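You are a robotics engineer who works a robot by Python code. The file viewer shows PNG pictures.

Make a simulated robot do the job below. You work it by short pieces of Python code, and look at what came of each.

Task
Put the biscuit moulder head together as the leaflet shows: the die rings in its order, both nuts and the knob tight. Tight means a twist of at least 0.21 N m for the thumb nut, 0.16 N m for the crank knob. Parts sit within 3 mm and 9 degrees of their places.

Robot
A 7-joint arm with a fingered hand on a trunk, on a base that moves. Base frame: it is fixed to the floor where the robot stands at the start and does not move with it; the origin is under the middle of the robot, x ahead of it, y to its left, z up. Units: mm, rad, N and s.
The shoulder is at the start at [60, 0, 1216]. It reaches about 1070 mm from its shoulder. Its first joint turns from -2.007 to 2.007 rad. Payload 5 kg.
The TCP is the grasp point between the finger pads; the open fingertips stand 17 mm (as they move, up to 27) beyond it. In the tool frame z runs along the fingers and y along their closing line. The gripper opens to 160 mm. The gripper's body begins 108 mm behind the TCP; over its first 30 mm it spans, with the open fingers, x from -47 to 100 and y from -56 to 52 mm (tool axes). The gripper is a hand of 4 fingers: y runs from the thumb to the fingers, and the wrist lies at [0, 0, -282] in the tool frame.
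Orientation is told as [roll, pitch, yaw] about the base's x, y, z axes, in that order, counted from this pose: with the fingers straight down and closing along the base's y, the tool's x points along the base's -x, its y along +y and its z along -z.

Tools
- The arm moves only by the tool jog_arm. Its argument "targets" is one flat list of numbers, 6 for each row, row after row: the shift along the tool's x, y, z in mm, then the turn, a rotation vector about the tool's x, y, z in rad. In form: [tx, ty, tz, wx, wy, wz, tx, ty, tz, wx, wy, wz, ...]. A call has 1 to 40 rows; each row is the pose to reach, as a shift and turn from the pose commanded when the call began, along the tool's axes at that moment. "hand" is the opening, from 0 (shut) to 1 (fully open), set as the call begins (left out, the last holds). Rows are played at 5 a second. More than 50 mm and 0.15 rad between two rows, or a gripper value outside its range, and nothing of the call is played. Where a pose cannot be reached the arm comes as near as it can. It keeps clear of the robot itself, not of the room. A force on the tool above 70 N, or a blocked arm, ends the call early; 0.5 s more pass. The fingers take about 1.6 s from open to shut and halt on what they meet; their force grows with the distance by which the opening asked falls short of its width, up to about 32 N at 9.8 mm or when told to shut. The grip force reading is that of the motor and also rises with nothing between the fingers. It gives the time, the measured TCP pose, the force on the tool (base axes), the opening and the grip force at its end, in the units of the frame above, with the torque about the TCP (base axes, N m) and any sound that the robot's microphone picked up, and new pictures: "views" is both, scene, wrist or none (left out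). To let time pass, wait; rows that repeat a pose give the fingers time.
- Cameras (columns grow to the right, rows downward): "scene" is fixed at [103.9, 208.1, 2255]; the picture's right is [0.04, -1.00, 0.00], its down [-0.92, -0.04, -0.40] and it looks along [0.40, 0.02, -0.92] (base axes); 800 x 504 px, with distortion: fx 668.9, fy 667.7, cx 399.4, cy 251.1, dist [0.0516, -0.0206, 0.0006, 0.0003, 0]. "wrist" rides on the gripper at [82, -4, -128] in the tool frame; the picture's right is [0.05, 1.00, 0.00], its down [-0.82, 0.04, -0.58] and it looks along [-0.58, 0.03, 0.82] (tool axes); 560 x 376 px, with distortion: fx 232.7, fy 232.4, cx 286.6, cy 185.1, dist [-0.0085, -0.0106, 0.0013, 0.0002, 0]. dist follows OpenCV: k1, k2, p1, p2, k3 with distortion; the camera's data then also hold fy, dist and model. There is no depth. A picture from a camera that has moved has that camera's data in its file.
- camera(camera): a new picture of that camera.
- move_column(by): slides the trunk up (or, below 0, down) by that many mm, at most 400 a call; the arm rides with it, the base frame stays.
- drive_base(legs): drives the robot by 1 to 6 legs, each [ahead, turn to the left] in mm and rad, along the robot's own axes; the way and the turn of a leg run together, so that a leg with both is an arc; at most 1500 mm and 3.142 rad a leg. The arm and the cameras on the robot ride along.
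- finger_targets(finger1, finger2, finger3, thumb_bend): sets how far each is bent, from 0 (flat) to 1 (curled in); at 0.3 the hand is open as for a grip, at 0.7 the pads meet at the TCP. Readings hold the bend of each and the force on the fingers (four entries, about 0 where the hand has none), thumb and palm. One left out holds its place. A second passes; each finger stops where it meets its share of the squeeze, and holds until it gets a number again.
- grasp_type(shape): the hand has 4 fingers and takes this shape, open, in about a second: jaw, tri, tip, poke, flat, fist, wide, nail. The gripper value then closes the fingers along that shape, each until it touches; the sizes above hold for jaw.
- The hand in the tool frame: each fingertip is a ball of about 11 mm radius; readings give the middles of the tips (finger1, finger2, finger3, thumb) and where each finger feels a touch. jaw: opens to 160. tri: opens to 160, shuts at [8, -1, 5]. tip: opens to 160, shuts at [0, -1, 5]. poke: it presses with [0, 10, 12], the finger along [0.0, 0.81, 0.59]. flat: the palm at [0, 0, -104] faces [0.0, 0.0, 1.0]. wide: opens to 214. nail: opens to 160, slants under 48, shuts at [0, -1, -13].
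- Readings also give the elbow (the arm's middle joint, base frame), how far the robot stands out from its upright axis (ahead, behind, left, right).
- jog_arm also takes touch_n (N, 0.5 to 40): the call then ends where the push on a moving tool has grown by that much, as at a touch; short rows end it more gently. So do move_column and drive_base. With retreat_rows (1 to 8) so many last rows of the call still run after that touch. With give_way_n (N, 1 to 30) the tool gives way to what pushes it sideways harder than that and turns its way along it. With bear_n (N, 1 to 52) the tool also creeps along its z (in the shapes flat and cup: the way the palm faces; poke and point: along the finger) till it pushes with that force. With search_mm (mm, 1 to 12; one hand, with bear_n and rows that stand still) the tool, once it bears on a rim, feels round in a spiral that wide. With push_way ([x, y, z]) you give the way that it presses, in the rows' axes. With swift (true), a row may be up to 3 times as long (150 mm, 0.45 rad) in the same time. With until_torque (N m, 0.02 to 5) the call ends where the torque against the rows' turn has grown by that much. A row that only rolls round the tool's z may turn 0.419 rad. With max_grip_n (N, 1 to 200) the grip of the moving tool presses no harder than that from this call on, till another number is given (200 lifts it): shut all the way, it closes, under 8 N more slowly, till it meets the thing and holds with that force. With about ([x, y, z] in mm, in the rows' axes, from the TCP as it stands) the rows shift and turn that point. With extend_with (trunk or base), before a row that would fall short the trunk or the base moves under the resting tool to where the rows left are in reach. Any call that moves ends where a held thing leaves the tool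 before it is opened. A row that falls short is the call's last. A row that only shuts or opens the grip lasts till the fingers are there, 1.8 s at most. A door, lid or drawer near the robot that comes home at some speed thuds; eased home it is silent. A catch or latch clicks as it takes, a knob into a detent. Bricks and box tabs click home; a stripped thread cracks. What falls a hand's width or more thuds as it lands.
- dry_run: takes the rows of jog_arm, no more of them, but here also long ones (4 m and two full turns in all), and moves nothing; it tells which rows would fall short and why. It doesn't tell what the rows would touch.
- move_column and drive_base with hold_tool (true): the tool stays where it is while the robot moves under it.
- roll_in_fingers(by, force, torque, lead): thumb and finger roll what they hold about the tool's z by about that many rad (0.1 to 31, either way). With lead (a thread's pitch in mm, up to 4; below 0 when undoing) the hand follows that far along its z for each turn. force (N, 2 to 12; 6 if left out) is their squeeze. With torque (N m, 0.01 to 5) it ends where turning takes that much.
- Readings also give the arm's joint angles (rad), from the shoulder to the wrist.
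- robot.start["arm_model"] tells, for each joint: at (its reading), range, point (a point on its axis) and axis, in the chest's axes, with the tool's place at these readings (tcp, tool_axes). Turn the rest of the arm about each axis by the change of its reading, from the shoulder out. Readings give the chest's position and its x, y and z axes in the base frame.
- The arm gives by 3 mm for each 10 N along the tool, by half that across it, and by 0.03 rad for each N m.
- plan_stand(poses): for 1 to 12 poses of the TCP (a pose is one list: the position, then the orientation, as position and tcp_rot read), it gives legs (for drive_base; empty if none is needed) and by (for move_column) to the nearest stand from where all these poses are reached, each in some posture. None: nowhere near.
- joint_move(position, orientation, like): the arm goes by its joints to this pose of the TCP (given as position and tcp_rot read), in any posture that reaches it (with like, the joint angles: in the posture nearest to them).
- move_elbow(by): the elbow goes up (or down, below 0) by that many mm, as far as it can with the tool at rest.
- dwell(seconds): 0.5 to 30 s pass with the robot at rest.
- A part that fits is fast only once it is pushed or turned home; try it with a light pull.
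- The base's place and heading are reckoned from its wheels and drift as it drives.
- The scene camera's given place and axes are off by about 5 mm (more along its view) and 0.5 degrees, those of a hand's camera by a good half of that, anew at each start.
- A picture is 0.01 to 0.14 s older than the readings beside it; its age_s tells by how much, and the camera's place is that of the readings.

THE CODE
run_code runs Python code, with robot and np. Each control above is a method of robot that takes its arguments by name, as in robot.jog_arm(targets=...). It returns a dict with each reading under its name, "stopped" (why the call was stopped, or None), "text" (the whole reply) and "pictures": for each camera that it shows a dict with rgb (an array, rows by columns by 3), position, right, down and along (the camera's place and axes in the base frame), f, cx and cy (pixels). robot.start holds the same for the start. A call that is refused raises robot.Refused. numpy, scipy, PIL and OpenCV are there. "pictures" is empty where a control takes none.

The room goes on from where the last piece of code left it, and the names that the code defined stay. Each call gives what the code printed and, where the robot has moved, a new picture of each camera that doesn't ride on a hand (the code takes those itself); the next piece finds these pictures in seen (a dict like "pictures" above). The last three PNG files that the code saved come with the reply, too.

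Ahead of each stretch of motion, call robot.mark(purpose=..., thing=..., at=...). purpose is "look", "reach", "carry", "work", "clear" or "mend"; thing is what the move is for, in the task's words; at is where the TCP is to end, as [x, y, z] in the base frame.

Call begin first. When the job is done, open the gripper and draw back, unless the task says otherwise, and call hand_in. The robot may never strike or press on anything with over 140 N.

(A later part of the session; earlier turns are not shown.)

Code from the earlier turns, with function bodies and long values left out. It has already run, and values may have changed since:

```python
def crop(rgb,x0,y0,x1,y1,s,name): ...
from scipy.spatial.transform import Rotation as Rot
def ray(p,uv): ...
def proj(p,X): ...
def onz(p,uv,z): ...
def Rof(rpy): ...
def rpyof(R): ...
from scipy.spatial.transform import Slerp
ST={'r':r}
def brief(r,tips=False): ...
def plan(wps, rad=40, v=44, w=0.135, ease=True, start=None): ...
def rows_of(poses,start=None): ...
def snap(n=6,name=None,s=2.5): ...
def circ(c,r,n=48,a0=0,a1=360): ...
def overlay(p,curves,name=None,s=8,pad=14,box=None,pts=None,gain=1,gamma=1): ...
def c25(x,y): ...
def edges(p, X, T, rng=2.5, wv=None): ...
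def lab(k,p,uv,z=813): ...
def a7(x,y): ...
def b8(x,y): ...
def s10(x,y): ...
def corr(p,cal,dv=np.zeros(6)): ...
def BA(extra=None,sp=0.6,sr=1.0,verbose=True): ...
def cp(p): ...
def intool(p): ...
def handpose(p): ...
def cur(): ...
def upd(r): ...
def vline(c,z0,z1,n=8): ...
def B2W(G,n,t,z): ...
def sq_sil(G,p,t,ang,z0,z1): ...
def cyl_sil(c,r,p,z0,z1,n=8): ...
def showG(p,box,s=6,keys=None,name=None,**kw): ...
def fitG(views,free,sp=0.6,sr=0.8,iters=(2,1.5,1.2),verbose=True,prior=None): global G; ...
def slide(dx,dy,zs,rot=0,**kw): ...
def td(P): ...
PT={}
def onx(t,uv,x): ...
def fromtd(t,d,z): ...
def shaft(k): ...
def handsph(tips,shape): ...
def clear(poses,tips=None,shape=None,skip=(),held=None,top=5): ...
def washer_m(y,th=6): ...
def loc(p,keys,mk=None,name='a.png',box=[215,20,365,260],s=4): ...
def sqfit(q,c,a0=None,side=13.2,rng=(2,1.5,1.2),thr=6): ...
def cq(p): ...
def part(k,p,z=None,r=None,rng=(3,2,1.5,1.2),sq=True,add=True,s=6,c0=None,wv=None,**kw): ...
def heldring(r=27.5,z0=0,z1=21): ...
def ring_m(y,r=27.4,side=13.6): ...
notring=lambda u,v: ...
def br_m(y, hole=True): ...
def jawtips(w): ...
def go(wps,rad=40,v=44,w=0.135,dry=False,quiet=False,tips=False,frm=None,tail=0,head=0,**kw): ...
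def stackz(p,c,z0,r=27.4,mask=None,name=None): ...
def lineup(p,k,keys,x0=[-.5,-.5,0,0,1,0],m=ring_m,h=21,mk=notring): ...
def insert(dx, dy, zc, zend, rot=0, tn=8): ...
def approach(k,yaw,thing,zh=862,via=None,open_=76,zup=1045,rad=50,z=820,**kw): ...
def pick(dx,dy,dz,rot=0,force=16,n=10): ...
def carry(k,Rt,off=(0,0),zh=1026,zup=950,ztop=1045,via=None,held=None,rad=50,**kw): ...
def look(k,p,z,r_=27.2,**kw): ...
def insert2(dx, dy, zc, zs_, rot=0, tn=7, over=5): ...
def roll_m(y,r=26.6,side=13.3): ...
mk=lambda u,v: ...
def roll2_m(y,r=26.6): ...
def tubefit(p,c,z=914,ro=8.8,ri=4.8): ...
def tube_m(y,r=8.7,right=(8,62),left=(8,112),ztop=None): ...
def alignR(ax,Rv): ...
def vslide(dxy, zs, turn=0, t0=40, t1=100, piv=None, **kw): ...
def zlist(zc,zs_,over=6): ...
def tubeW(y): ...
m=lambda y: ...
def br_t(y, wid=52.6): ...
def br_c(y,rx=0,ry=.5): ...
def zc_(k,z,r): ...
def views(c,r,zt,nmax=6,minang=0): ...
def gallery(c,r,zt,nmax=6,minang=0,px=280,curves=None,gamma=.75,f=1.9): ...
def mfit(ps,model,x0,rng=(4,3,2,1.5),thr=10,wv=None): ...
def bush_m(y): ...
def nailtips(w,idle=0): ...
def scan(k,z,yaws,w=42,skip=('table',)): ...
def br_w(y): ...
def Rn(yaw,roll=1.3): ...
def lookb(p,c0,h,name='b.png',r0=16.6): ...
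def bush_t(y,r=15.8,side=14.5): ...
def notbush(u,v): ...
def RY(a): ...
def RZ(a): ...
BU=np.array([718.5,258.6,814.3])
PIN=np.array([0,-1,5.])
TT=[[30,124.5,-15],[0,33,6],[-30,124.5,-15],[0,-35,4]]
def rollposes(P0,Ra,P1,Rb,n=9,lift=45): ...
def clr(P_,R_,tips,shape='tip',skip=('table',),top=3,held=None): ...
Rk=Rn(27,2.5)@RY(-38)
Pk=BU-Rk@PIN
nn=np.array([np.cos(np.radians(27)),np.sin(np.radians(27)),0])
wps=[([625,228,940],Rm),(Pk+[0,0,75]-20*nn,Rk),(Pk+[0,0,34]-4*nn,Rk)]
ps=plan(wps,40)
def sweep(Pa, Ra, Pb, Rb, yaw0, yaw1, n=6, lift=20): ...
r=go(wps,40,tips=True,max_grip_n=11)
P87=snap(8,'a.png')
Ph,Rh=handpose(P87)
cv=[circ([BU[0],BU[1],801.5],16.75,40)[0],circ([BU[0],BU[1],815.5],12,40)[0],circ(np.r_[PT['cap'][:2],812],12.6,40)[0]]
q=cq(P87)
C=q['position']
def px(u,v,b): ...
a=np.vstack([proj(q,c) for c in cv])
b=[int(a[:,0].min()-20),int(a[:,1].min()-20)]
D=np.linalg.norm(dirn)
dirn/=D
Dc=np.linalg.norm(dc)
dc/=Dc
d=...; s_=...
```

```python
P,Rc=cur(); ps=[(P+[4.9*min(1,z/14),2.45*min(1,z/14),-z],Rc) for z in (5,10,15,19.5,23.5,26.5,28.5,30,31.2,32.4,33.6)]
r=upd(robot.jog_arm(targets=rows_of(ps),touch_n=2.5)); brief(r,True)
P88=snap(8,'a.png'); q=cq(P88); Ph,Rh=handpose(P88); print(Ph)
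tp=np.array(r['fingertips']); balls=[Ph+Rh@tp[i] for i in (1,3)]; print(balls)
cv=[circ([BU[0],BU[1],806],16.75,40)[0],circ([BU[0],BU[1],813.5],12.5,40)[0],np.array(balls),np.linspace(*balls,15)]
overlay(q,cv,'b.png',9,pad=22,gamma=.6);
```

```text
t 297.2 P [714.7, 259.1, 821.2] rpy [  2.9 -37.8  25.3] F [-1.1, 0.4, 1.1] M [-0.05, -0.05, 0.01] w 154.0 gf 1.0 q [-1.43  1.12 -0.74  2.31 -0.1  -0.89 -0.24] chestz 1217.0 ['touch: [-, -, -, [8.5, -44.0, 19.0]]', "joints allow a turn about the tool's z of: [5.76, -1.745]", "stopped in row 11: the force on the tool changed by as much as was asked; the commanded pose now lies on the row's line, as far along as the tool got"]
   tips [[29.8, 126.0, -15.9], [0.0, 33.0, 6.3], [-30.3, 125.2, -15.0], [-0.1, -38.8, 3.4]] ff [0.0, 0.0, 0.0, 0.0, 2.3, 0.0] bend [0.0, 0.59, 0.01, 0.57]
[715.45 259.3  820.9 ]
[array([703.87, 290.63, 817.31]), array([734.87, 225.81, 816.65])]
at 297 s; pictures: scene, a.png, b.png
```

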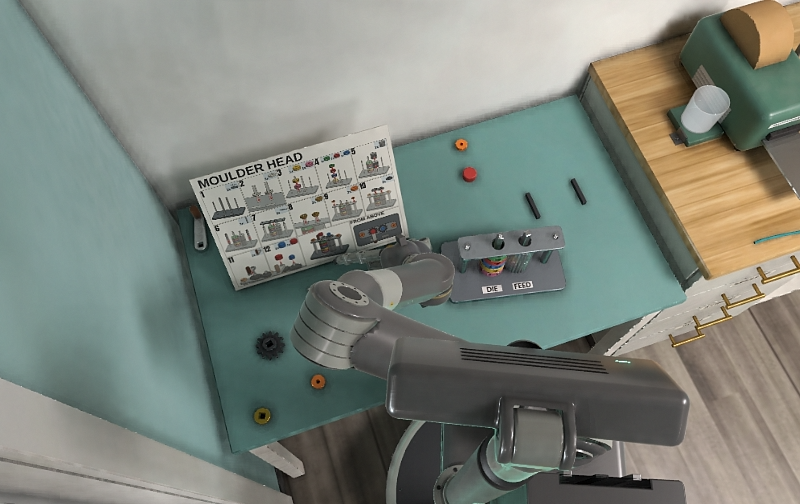

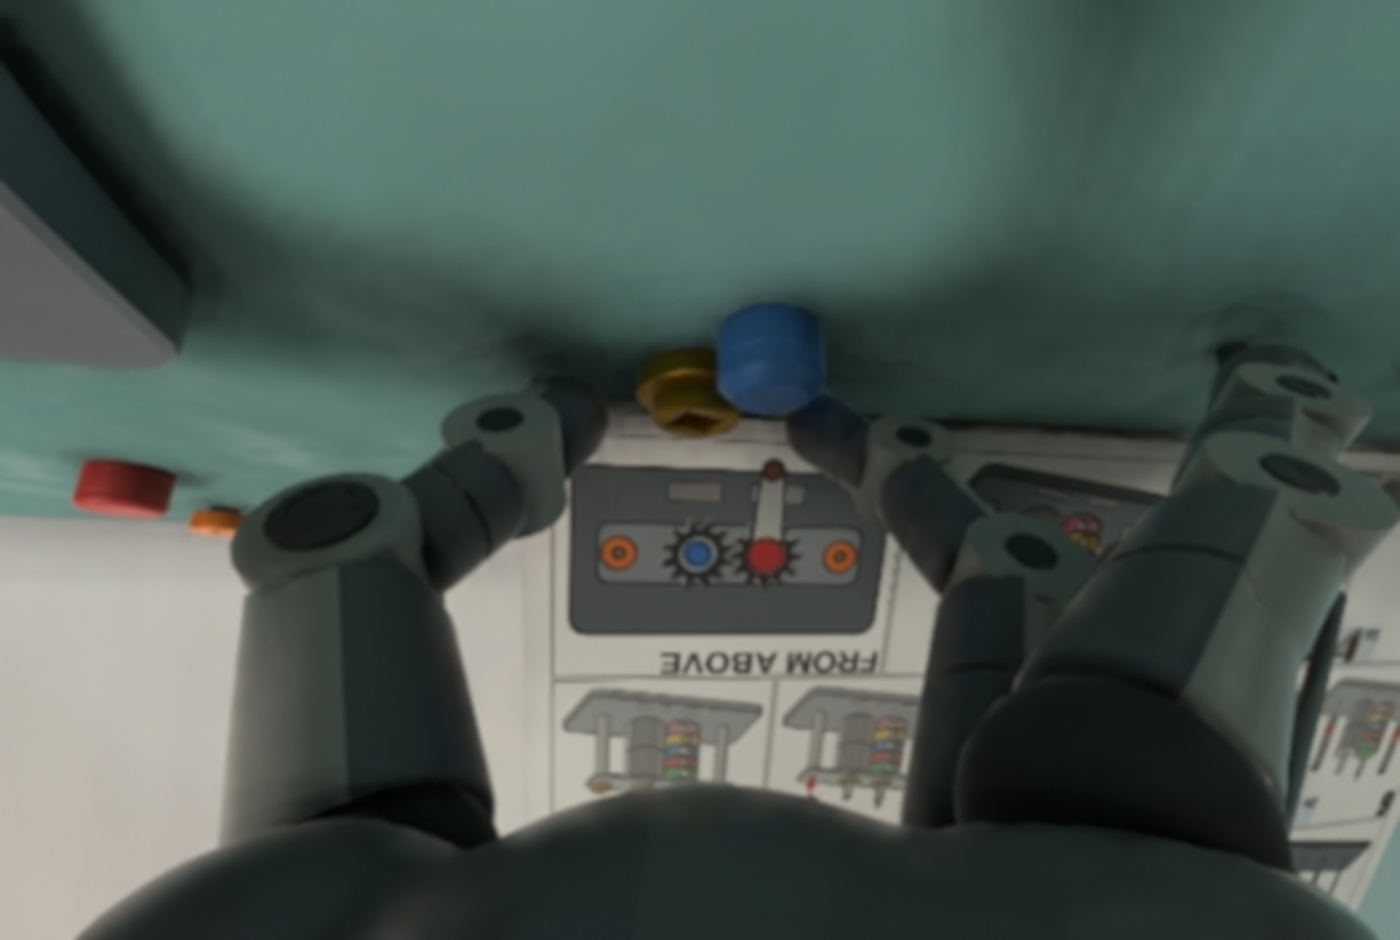

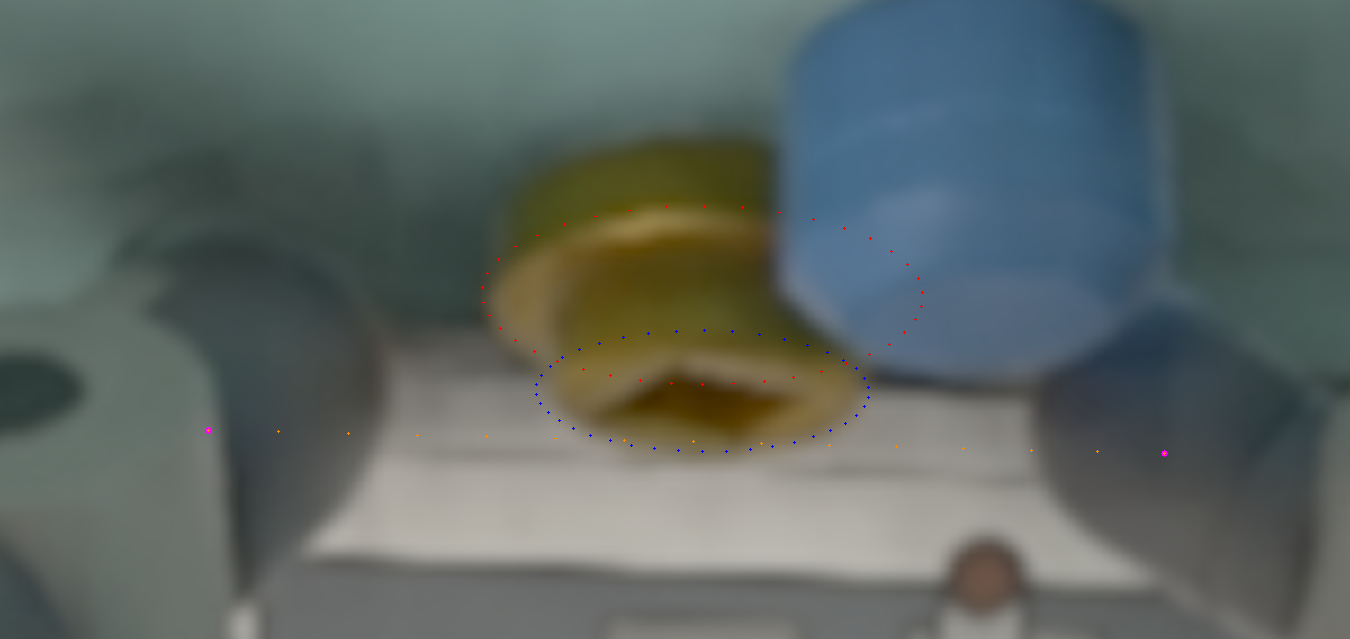

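```python
r=upd(robot.finger_targets(finger2=.72,thumb_bend=.72)); brief(r,True)
r=upd(robot.dwell(seconds=.6)); brief(r,True)
P89=snap(8); q=cq(P89)
overlay(q,cv[:2],'b.png',9,box=[205,125,355,196],gamma=.6);
Rr=Rof(r['tcp_rot']); tp=np.array(r['fingertips'])
for i in (1,3):
    if r['touch'][i] is not None:
        c=np.array(r['touch'][i]); print(Rr@(c-tp[i]),np.array(r['position'])+Rr@c)
```

```text
t 298.6 P [715.0, 257.9, 821.8] rpy [  2.4 -37.8  25.3] F [-0.7, -1.7, 4.4] M [-0.23, -0.08, -0.07] w 151.4 gf 2.2 q [-1.44  1.12 -0.74  2.31 -0.1  -0.89 -0.24] chestz 1216.3 ['mean force: [-0.35, -0.97, 3.61]', 'touch: [-, -, -, [8.1, -41.3, 20.4]]']
   tips [[29.8, 126.0, -15.9], [-0.1, 19.1, 5.5], [-30.3, 125.2, -15.0], [-0.2, -35.6, 6.4]] ff [0.0, 0.2, 0.0, 0.0, 4.5, 0.0] bend [0.0, 0.66, 0.01, 0.61]
t 299.4 P [715.0, 258.0, 821.8] rpy [  2.4 -37.8  25.3] F [-0.9, -2.1, 5.0] M [-0.18, -0.08, -0.06] w 151.5 gf 2.2 q [-1.44  1.12 -0.74  2.31 -0.1  -0.89 -0.24] chestz 1216.3 ['mean force: [-0.88, -1.07, 4.56]', 'touch: [-, [2.2, 2.3, 7.8], -, [6.8, -39.2, 20.5]]']
   tips [[29.8, 126.0, -15.9], [-0.2, 9.7, 4.3], [-30.3, 125.2, -15.0], [-0.2, -35.6, 6.4]] ff [0.0, 0.9, 0.0, 0.0, 4.9, 0.0] bend [0.0, 0.71, 0.01, 0.61]
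[ 3.49 -6.37 -4.48] [716.58 261.65 814.37]
[  4.18  -1.35 -15.54] [738.76 226.86 800.15]
at 299 s; pictures: scene, b.png
```

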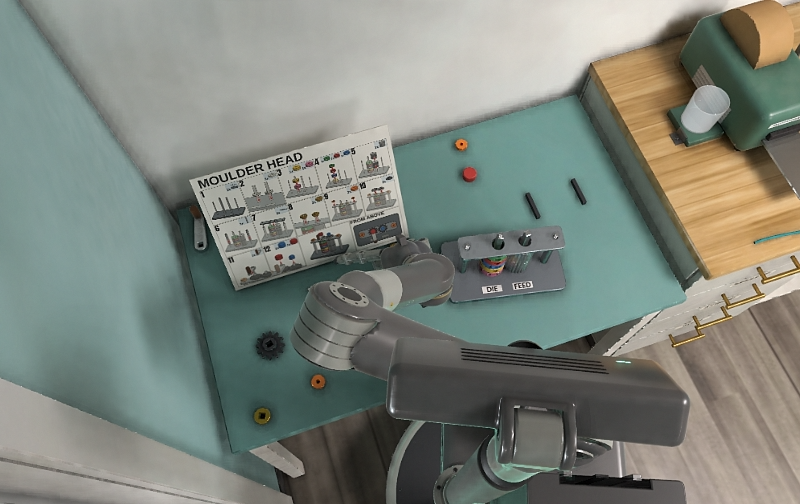

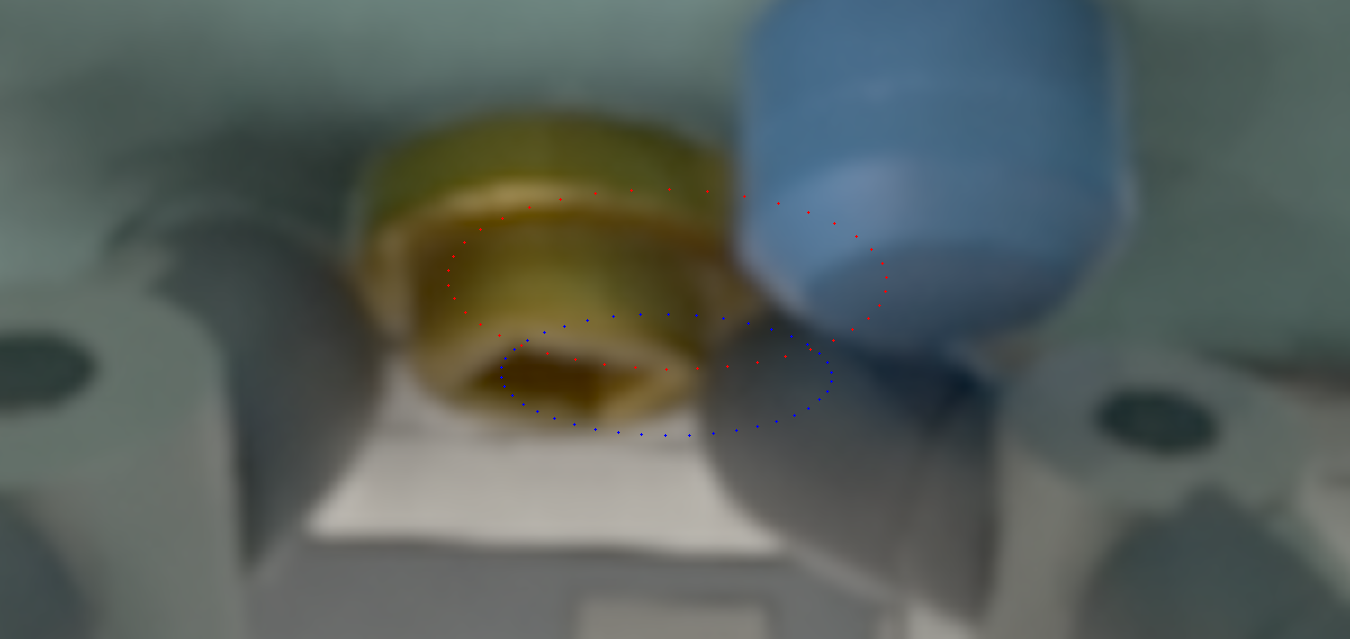

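```python
P,Rc=cur(); piv=np.array([6.8,-39.2,20.5]); R2=Rn(27,-.4)@RY(-38)
ps=[]
for f in (.4,.8,1):
    Rf=Slerp([0,1],Rot.from_matrix([Rc,R2]))([f])[0].as_matrix(); ps.append((P+Rc@piv-Rf@piv+[0,0,.5*f],Rf))
r=robot.jog_arm(targets=rows_of(ps)); ST['cR']=R2; upd(r); brief(r,True)
r=upd(robot.finger_targets(finger2=.84)); brief(r,True)
def contacts(r):
    Rr=Rof(r['tcp_rot']); tp=np.array(r['fingertips'])
    for i in range(4):
        if r.get('touch') and r['touch'][i] is not None:
            c=np.array(r['touch'][i]); v=Rr@(c-tp[i]); print('  finger',i,'offset',v,'down deg',round(np.degrees(np.arcsin(-v[2]/np.linalg.norm(v)))),'at',np.array(r['position'])+Rr@c)
contacts(r)
P90=snap(8); q=cq(P90)
overlay(q,cv[:2],'b.png',9,box=[205,125,355,196],gamma=.6);
```

```text
t 300.5 P [715.0, 260.0, 821.0] rpy [ -0.4 -38.2  27.5] F [0.1, 1.4, 4.5] M [-0.08, -0.07, -0.03] w 152.9 gf 4.9 q [-1.47  1.14 -0.75  2.31 -0.08 -0.84 -0.26] chestz 1216.3 ['touch: [-, [1.6, 0.4, 9.5], -, [4.8, -32.1, 14.0]]', "joints allow a turn about the tool's z of: [5.76, -1.571]"]
   tips [[29.8, 126.0, -15.9], [0.7, 7.5, 4.2], [-30.3, 125.2, -15.0], [-0.1, -38.2, 6.6]] ff [0.1, 4.6, 0.0, 0.0, 5.0, 0.0] bend [0.0, 0.72, 0.01, 0.6]
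t 301.4 P [715.1, 260.0, 820.9] rpy [ -0.4 -38.2  27.5] F [-1.2, 1.4, 5.3] M [-0.11, -0.07, -0.02] w 152.9 gf 5.0 q [-1.47  1.14 -0.75  2.31 -0.08 -0.84 -0.26] chestz 1216.3 ['mean force: [-0.91, 0.65, 4.81]', 'touch: [-, [2.1, 1.4, 10.9], -, [4.9, -32.1, 13.8]]']
   tips [[29.8, 126.0, -15.9], [0.7, 7.5, 4.2], [-30.3, 125.2, -15.0], [-0.1, -38.2, 6.6]] ff [0.0, 4.7, 0.0, 0.0, 5.2, 0.0] bend [0.0, 0.72, 0.01, 0.6]
  finger 1 offset [ 5.51 -4.06 -6.1 ] down deg 42 at [719.   263.52 811.02]
  finger 3 offset [-2.31  5.62 -8.78] down deg 55 at [733.99 233.54 807.2 ]
at 301 s; pictures: scene, b.png
```

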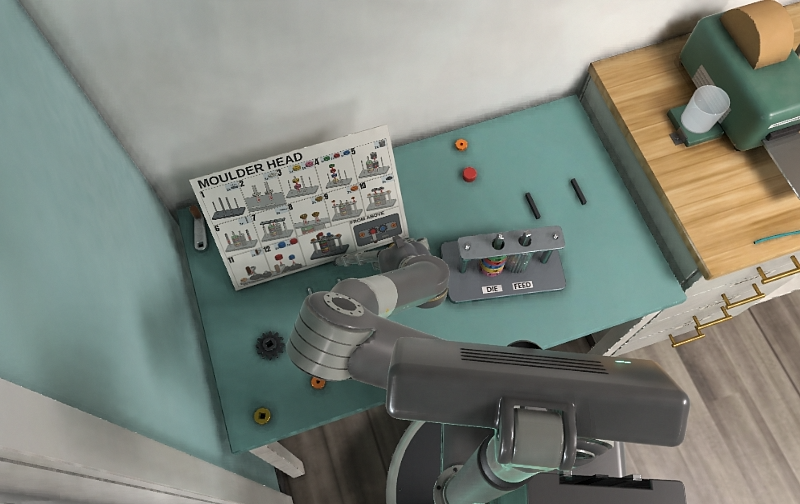

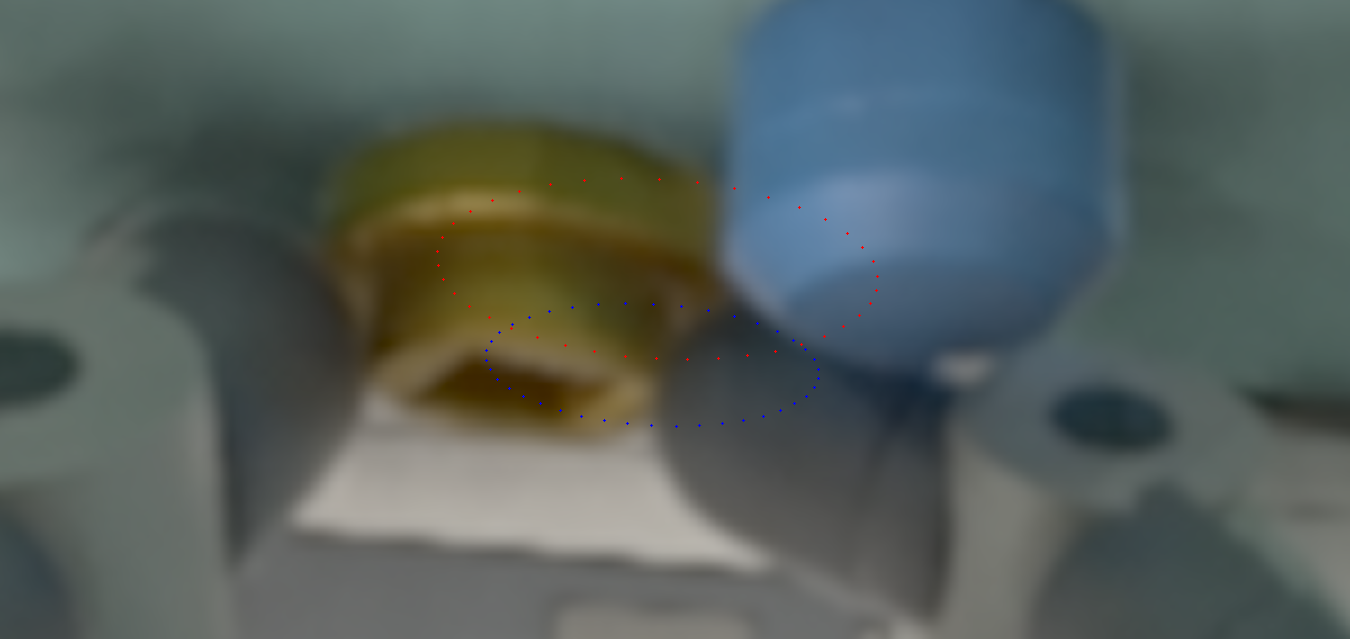

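```python
P,Rc=cur(); ps=[(P+[0,0,z],Rc) for z in (.6,1.2,1.8,2.5,3.5,5.5,8,10,10)]
r=upd(robot.jog_arm(targets=rows_of(ps))); brief(r,True); contacts(r)
P91=snap(8); q=cq(P91)
overlay(q,cv[:2],'b.png',9,box=[205,105,355,196],gamma=.6);
```

```text
t 303.8 P [715.4, 261.0, 831.0] rpy [ -0.3 -38.   27.4] F [-0.3, -0.3, 1.4] M [0.0, -0.01, 0.01] w 148.9 gf 0.1 q [-1.48  1.11 -0.76  2.32 -0.1  -0.83 -0.26] chestz 1216.3 ['touch: [-, -, -, [2.4, -25.2, 15.5]]', "joints allow a turn about the tool's z of: [5.76, -1.571]", 'stopped in row 9: the held thing left the tool; the commanded pose is now the measured one']
   tips [[29.8, 126.0, -15.9], [-0.5, -4.2, -1.0], [-30.3, 125.2, -15.0], [0.0, -33.3, 8.8]] ff [0.1, 0.0, 0.1, 0.0, 1.3, 0.0] bend [0.0, 0.76, 0.01, 0.65]
  finger 3 offset [-1.7   8.2  -6.79] down deg 39 at [733.77 242.04 817.43]
at 304 s; pictures: scene, b.png
```

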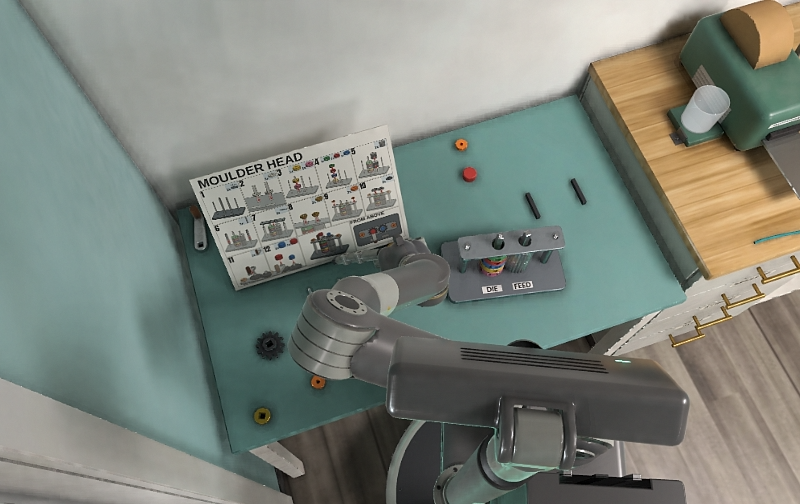

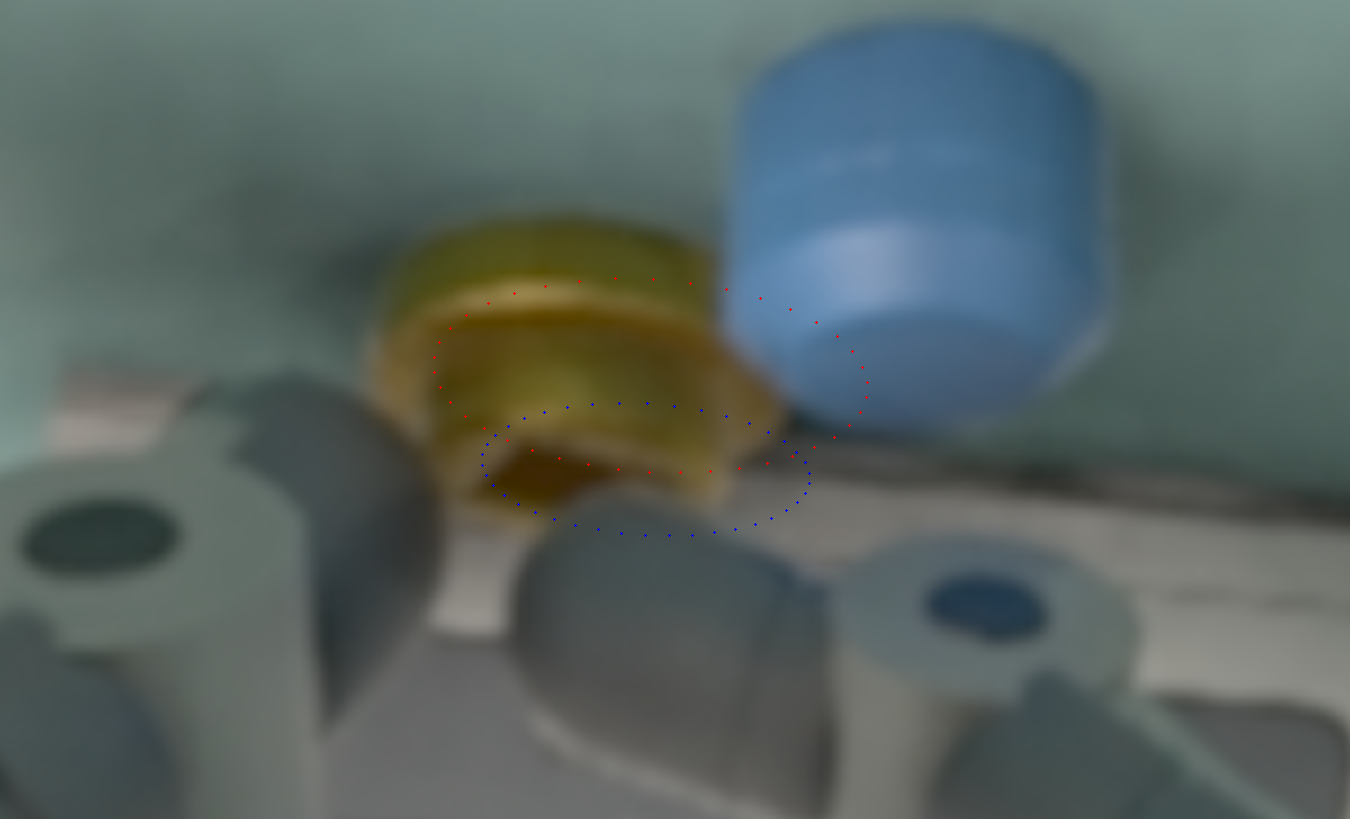

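```python
P92=snap(8,'a.png'); q=cq(P92)
overlay(q,cv[:2],'b.png',9,box=[205,105,355,196],gamma=.6);
r=robot.camera(camera='wrist'); print(r['text'])
```

```text
taken
at 304 s; pictures: a.png, b.png
```

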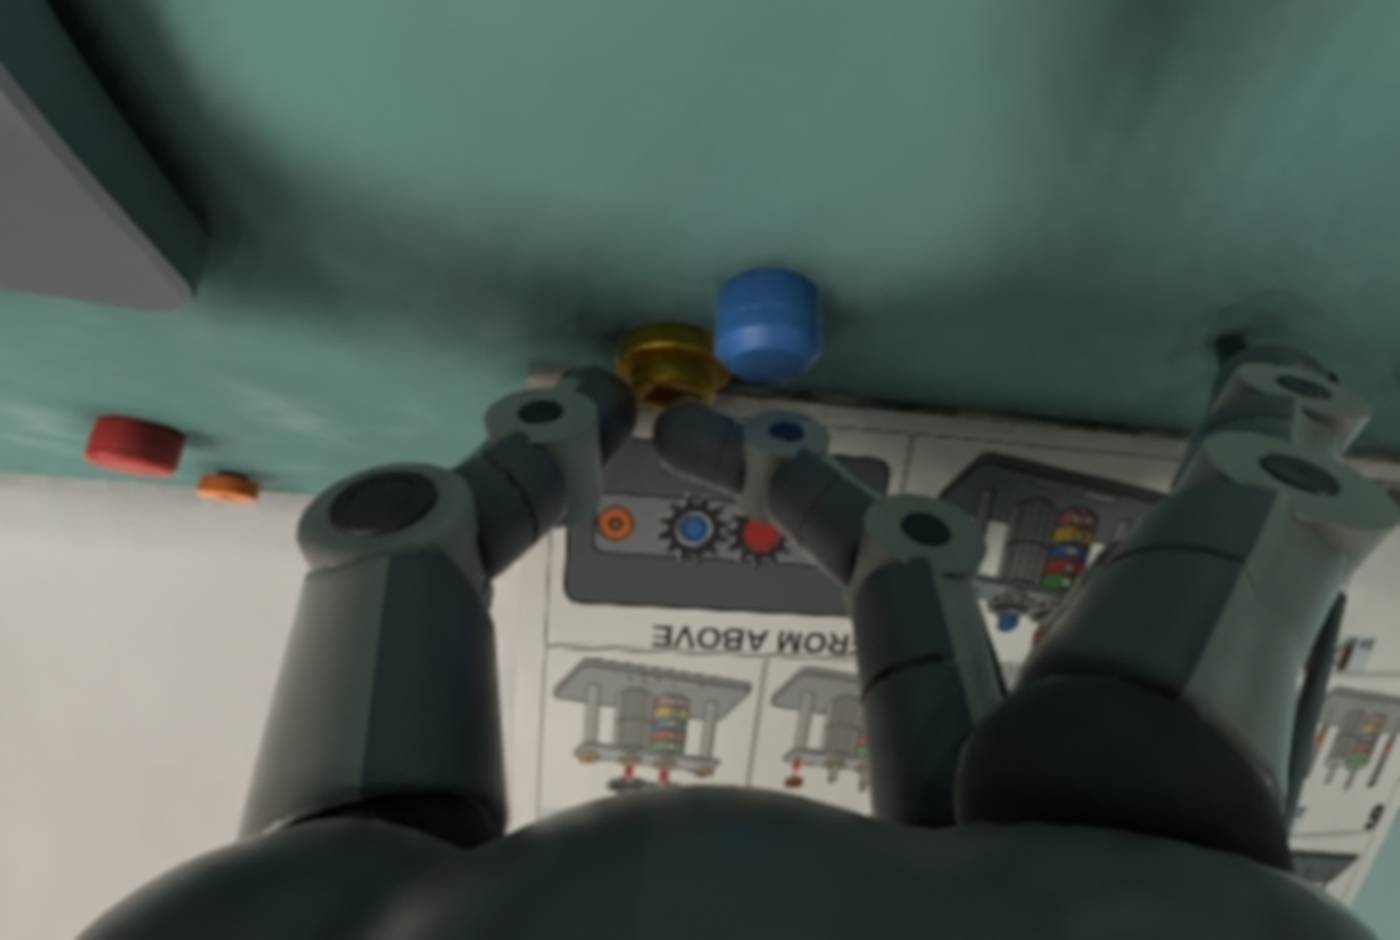

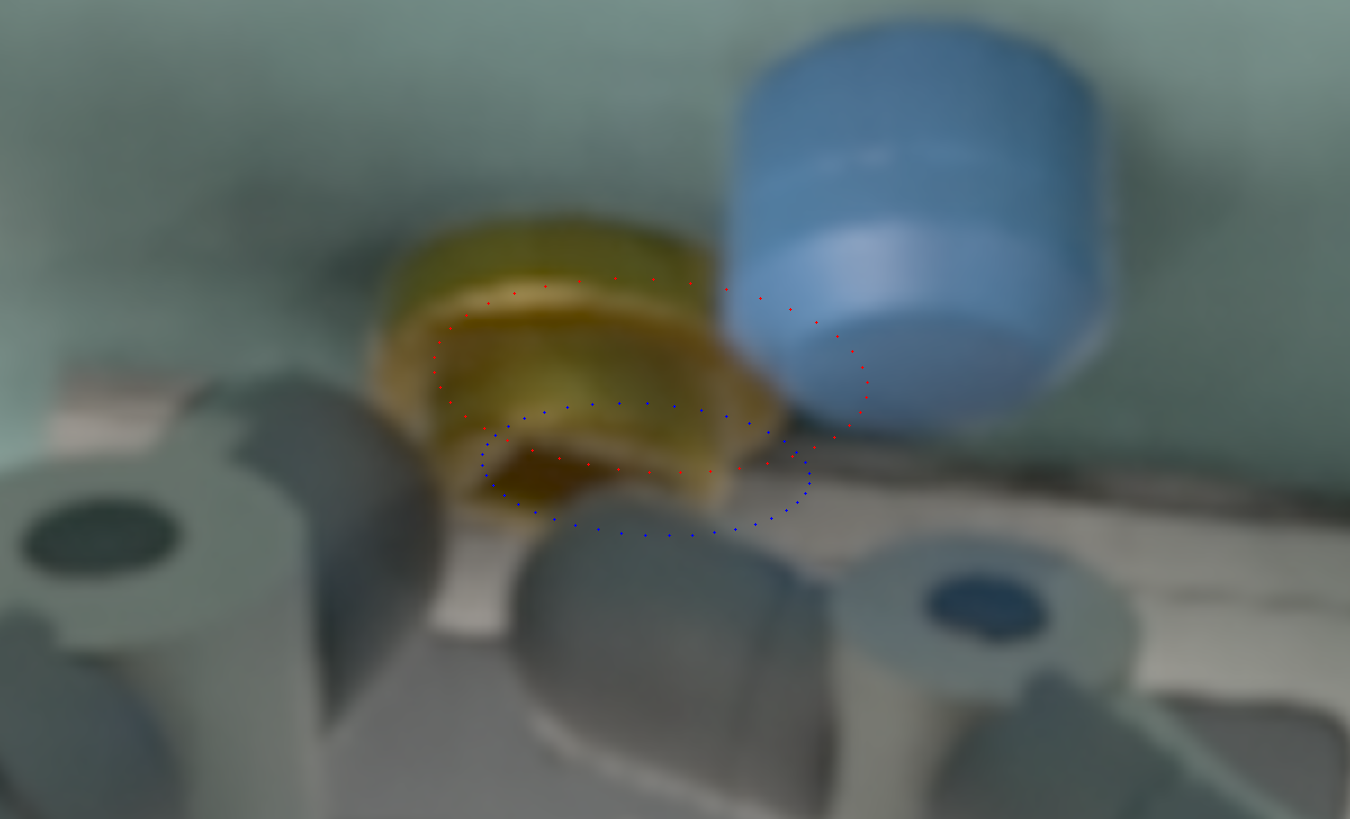

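```python
ST['cR']=Rof(ST['r']['tcp_rot']); P,Rc=cur(); R3=Rn(27,.7)@RY(-38); yv=R3[:,1].copy(); yv[2]=0
ps=[(P-yv*s_+[0,0,z],R3) for s_,z in ((3,.5),(6.5,1),(7.8,1))]
r=robot.jog_arm(targets=rows_of(ps)); ST['cR']=R3; upd(r); brief(r,True)
r=upd(robot.finger_targets(finger2=.605,thumb_bend=.60)); brief(r,True)
r=upd(robot.dwell(seconds=.5)); brief(r,True)
P93=snap(8); q=cq(P93)
overlay(q,cv[:2],'b.png',9,box=[205,105,355,196],gamma=.6);
```

```text
t 305.1 P [719.3, 254.4, 829.8] rpy [  1.  -37.9  26.5] F [0.5, 0.3, -0.2] M [0.0, 0.03, -0.02] w 143.3 gf 0.2 q [-1.44  1.1  -0.75  2.33 -0.12 -0.87 -0.26] chestz 1216.3 ["joints allow a turn about the tool's z of: [5.76, -1.745]"]
   tips [[29.8, 126.0, -15.9], [-0.5, -4.2, -1.0], [-30.3, 125.2, -15.0], [-0.3, -26.7, 9.7]] ff [0.1, 0.0, 0.0, 0.0, 0.0, 0.1] bend [0.0, 0.76, 0.01, 0.68]
t 306.4 P [719.2, 254.6, 830.1] rpy [  1.  -37.9  26.5] F [-0.4, 0.6, 0.6] M [-0.02, -0.02, 0.01] w 150.6 gf 0.2 q [-1.44  1.1  -0.76  2.33 -0.12 -0.87 -0.26] chestz 1216.3 ['mean force: [0.21, -0.01, 0.21]']
   tips [[29.8, 126.0, -15.9], [0.1, 8.7, 3.0], [-30.3, 125.2, -15.0], [0.1, -34.9, 6.8]] ff [0.0, 0.2, 0.0, 0.0, 0.0, 0.0] bend [0.0, 0.71, 0.01, 0.6]
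t 307.1 P [718.3, 253.4, 831.9] rpy [  1.1 -38.   26.5] F [0.5, -1.5, 2.4] M [-0.03, 0.02, -0.02] w 147.7 gf 2.0 q [-1.44  1.1  -0.76  2.33 -0.12 -0.87 -0.26] chestz 1216.3 ['mean force: [0.34, -0.66, 2.48]', 'touch: [-, [6.0, 16.1, 15.6], -, -]']
   tips [[29.8, 126.0, -15.9], [-0.2, 17.1, 3.8], [-30.3, 125.2, -15.0], [0.8, -33.0, 3.9]] ff [0.1, 4.4, 0.0, 0.0, 0.0, 0.0] bend [0.0, 0.68, 0.01, 0.6]
at 308 s; pictures: scene, b.png
```

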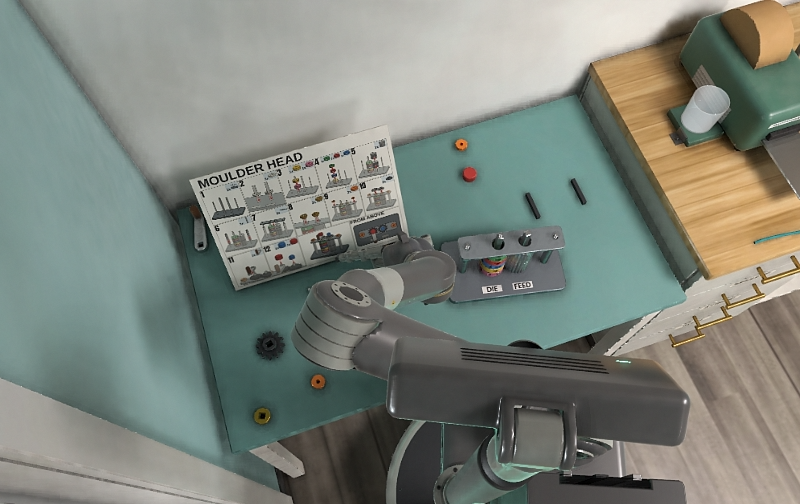

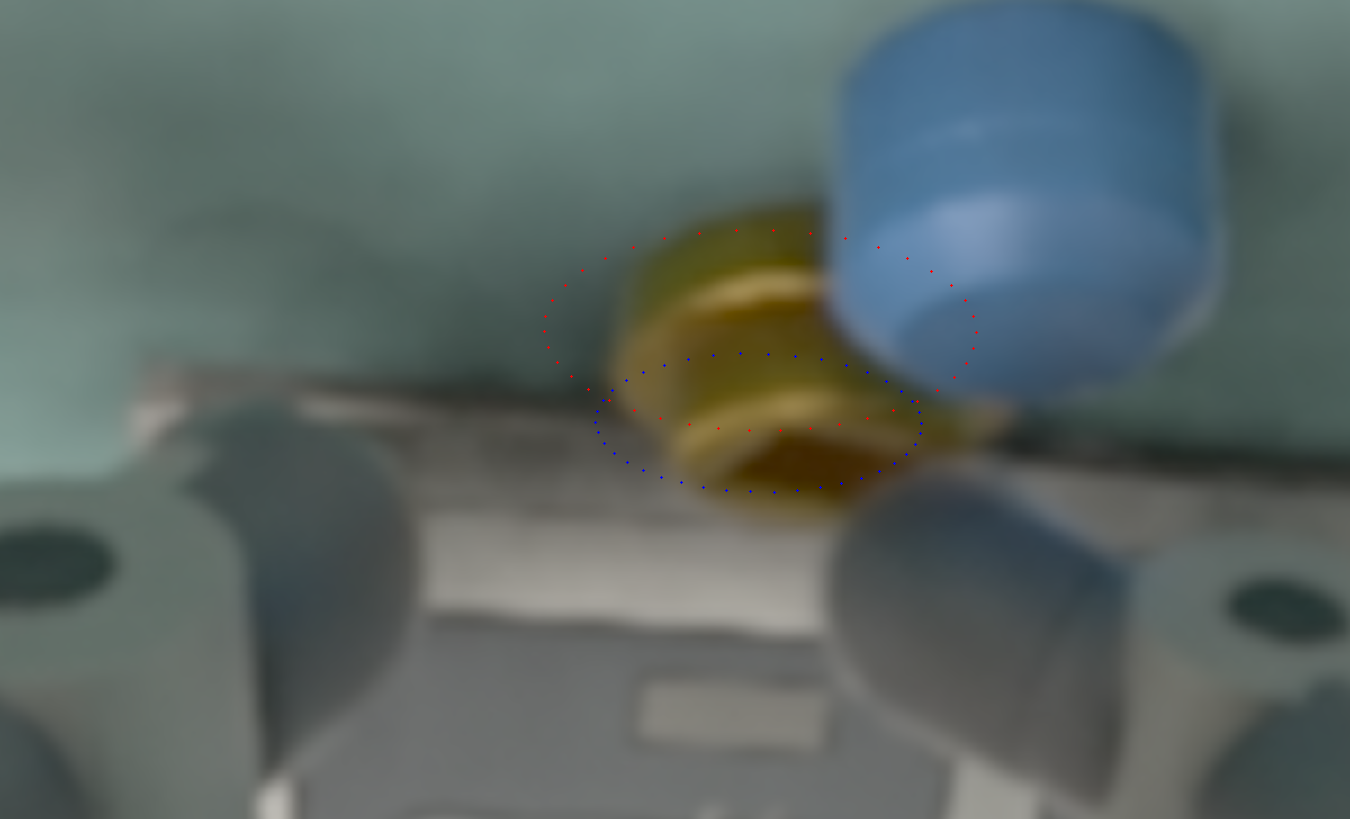

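```python
P,Rc=cur(); ps=[(P+[0,0,z],Rc) for z in (2.5,5,6)]
r=upd(robot.jog_arm(targets=rows_of(ps))); brief(r,True)
r=upd(robot.finger_targets(finger2=.605,thumb_bend=.605)); brief(r,True)
P94=snap(10,'a.png'); q=cq(P94); Ph,Rh=handpose(P94); print(Ph)
def bu_m(y):
    a=circ([y[0],y[1],y[2]+6.5],16.6,20,110+27,215+27); b=circ([y[0],y[1],y[2]+14.7],12.2,24,100+27,250+27); c=circ([y[0],y[1],y[2]+.4],16.4,14,125+27,205+27)
    return np.vstack([a[0],b[0],c[0]]),np.vstack([a[1],b[1],c[1]])
cv=[circ([BU[0],BU[1],806],16.75,40)[0],circ([BU[0],BU[1],813.5],12.5,40)[0],circ(np.r_[PT['cap'][:2],812.5],12.6,40)[0],np.array([fromtd(t_,354,799.3) for t_ in np.linspace(-69,60,30)])]
overlay(q,cv,'b.png',9,box=[215,100,365,196],gamma=.6);
```

```text
t 308.7 P [718.3, 255.0, 837.4] rpy [  1.1 -37.9  26.6] F [0.4, -0.2, 0.3] M [-0.01, 0.0, -0.01] w 147.7 gf 0.1 q [-1.44  1.09 -0.76  2.33 -0.13 -0.86 -0.26] chestz 1216.3 ["joints allow a turn about the tool's z of: [5.76, -1.745]"]
   tips [[29.8, 126.0, -15.9], [0.0, 30.7, 6.5], [-30.3, 125.2, -15.0], [0.8, -33.0, 3.9]] ff [0.0, 0.1, 0.0, 0.0, 0.0, 0.1] bend [0.0, 0.6, 0.01, 0.6]
t 309.6 P [718.4, 254.8, 837.3] rpy [  1.1 -37.9  26.6] F [-0.2, -0.1, -0.4] M [0.01, -0.01, -0.02] w 147.7 gf 0.0 q [-1.44  1.09 -0.76  2.33 -0.13 -0.86 -0.26] chestz 1216.3 ['mean force: [-0.44, 0.06, -0.03]']
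   tips [[29.8, 126.0, -15.9], [-0.3, 30.9, 7.2], [-30.3, 125.2, -15.0], [0.8, -33.0, 3.9]] ff [0.0, 0.0, 0.0, 0.0, 0.1, 0.0] bend [0.0, 0.6, 0.01, 0.6]
[718.19 252.99 836.27]
at 310 s; pictures: scene, a.png, b.png
```

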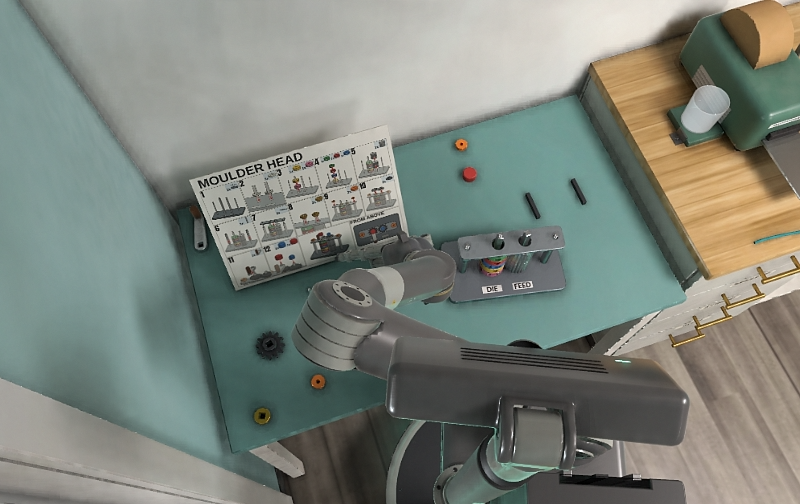

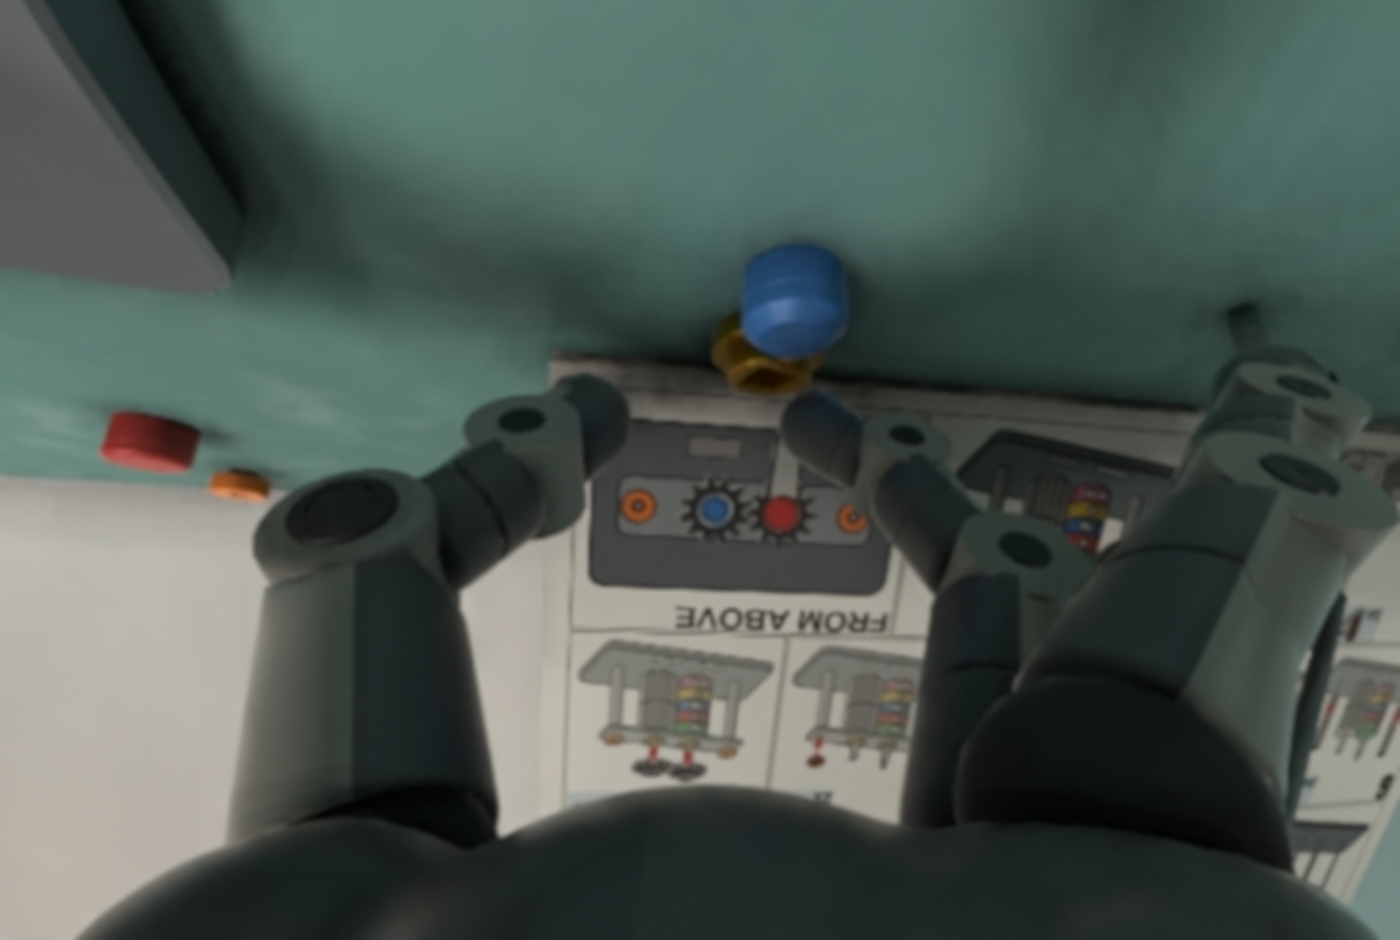

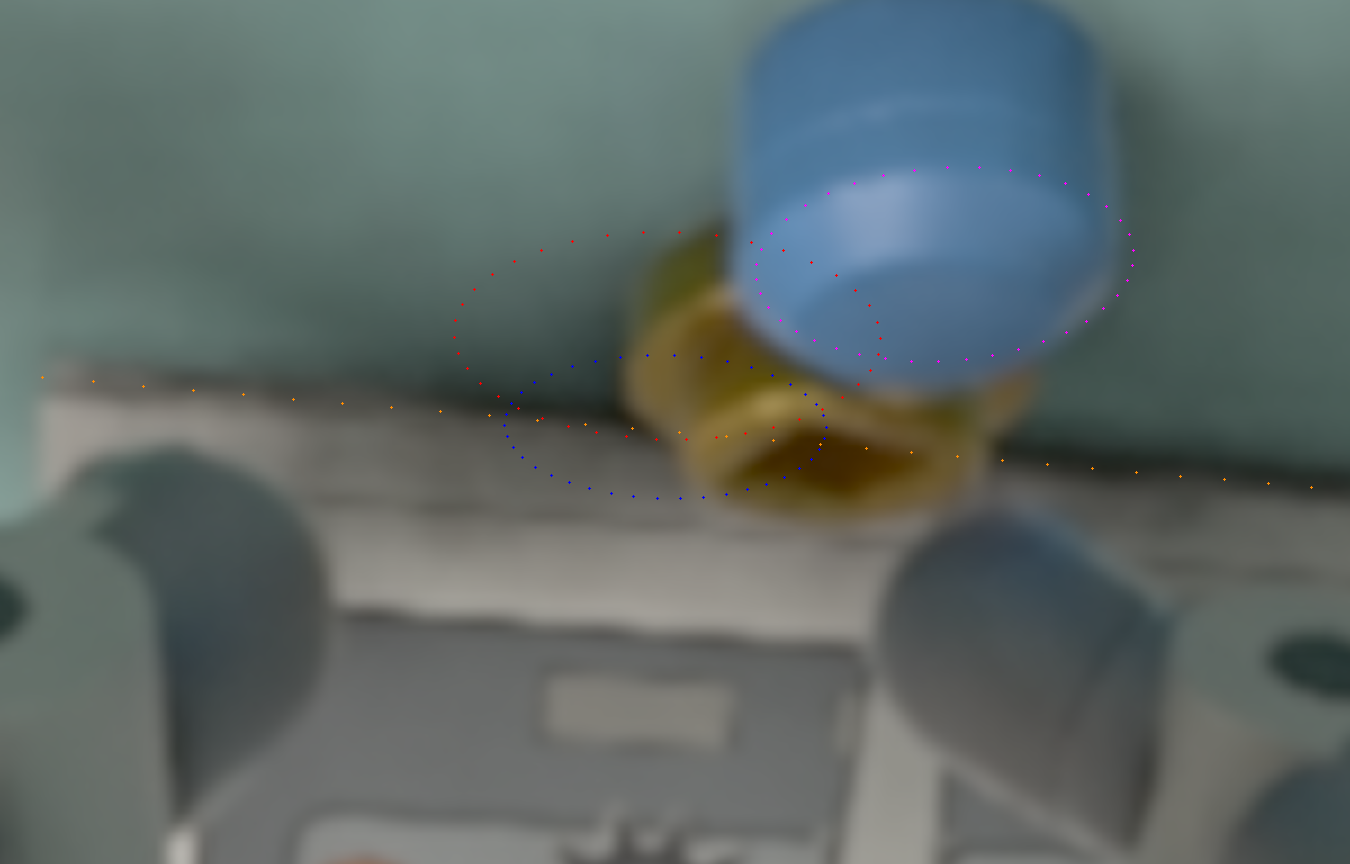

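```python
def p9(u,v,b): return np.array([b[0]+u/9-.5,b[1]+v/9-.5])
B1=onz(q,p9(832,455,[215,100]),813.9); print(B1,td(B1))
R4=Rn(27,.7)@RY(-38); P,Rc=cur()
tgt=np.r_[B1[:2],0]-R4@[0,-1.8,5.5]; tgt[2]=822.6
print(clr(tgt,R4,[[30,126,-16],[0,31,7],[-30,125,-15],[0,-33,4]],top=4))
d=tgt[:2]-Ph[:2]; dz=P[2]-822.6; print(d,dz)
ps=[(P+[d[0]*f,d[1]*f,-z],Rc) for f,z in ((.35,0),(.8,0),(1,1.5),(1,5),(1,8.5),(1,11.5),(1,dz-1),(1,dz))]
r=upd(robot.jog_arm(targets=rows_of(ps),touch_n=2.5)); brief(r,True); contacts(r)
P95=snap(10); q=cq(P95)
cv=[circ([B1[0],B1[1],806],16.75,40)[0],circ([B1[0],B1[1],813.5],12.5,40)[0]]
overlay(q,cv,'b.png',9,box=[205,125,355,196],gamma=.6);
```

```text
[714.29 271.4  813.9 ] [ -3.35 326.19]
[('peg1', 1.4, 6), ('cap', 15.3, 12), ('leaf', 16.7, 24), ('gearR', 45.6, 8)]
[-7.71 18.43] 14.699999999999932
t 311.7 P [709.7, 272.0, 821.8] rpy [  1.1 -37.9  26.6] F [-0.1, -0.4, 0.4] M [-0.03, -0.03, 0.03] w 147.7 gf 0.0 q [-1.47  1.12 -0.73  2.3  -0.08 -0.83 -0.26] chestz 1216.3 ["joints allow a turn about the tool's z of: [5.76, -1.571]"]
   tips [[29.8, 126.0, -15.9], [-0.3, 30.9, 7.2], [-30.3, 125.2, -15.0], [0.8, -33.0, 3.9]] ff [0.1, 0.0, 0.0, 0.0, 0.0, 0.1] bend [0.0, 0.6, 0.01, 0.6]
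at 312 s; pictures: scene, b.png
```

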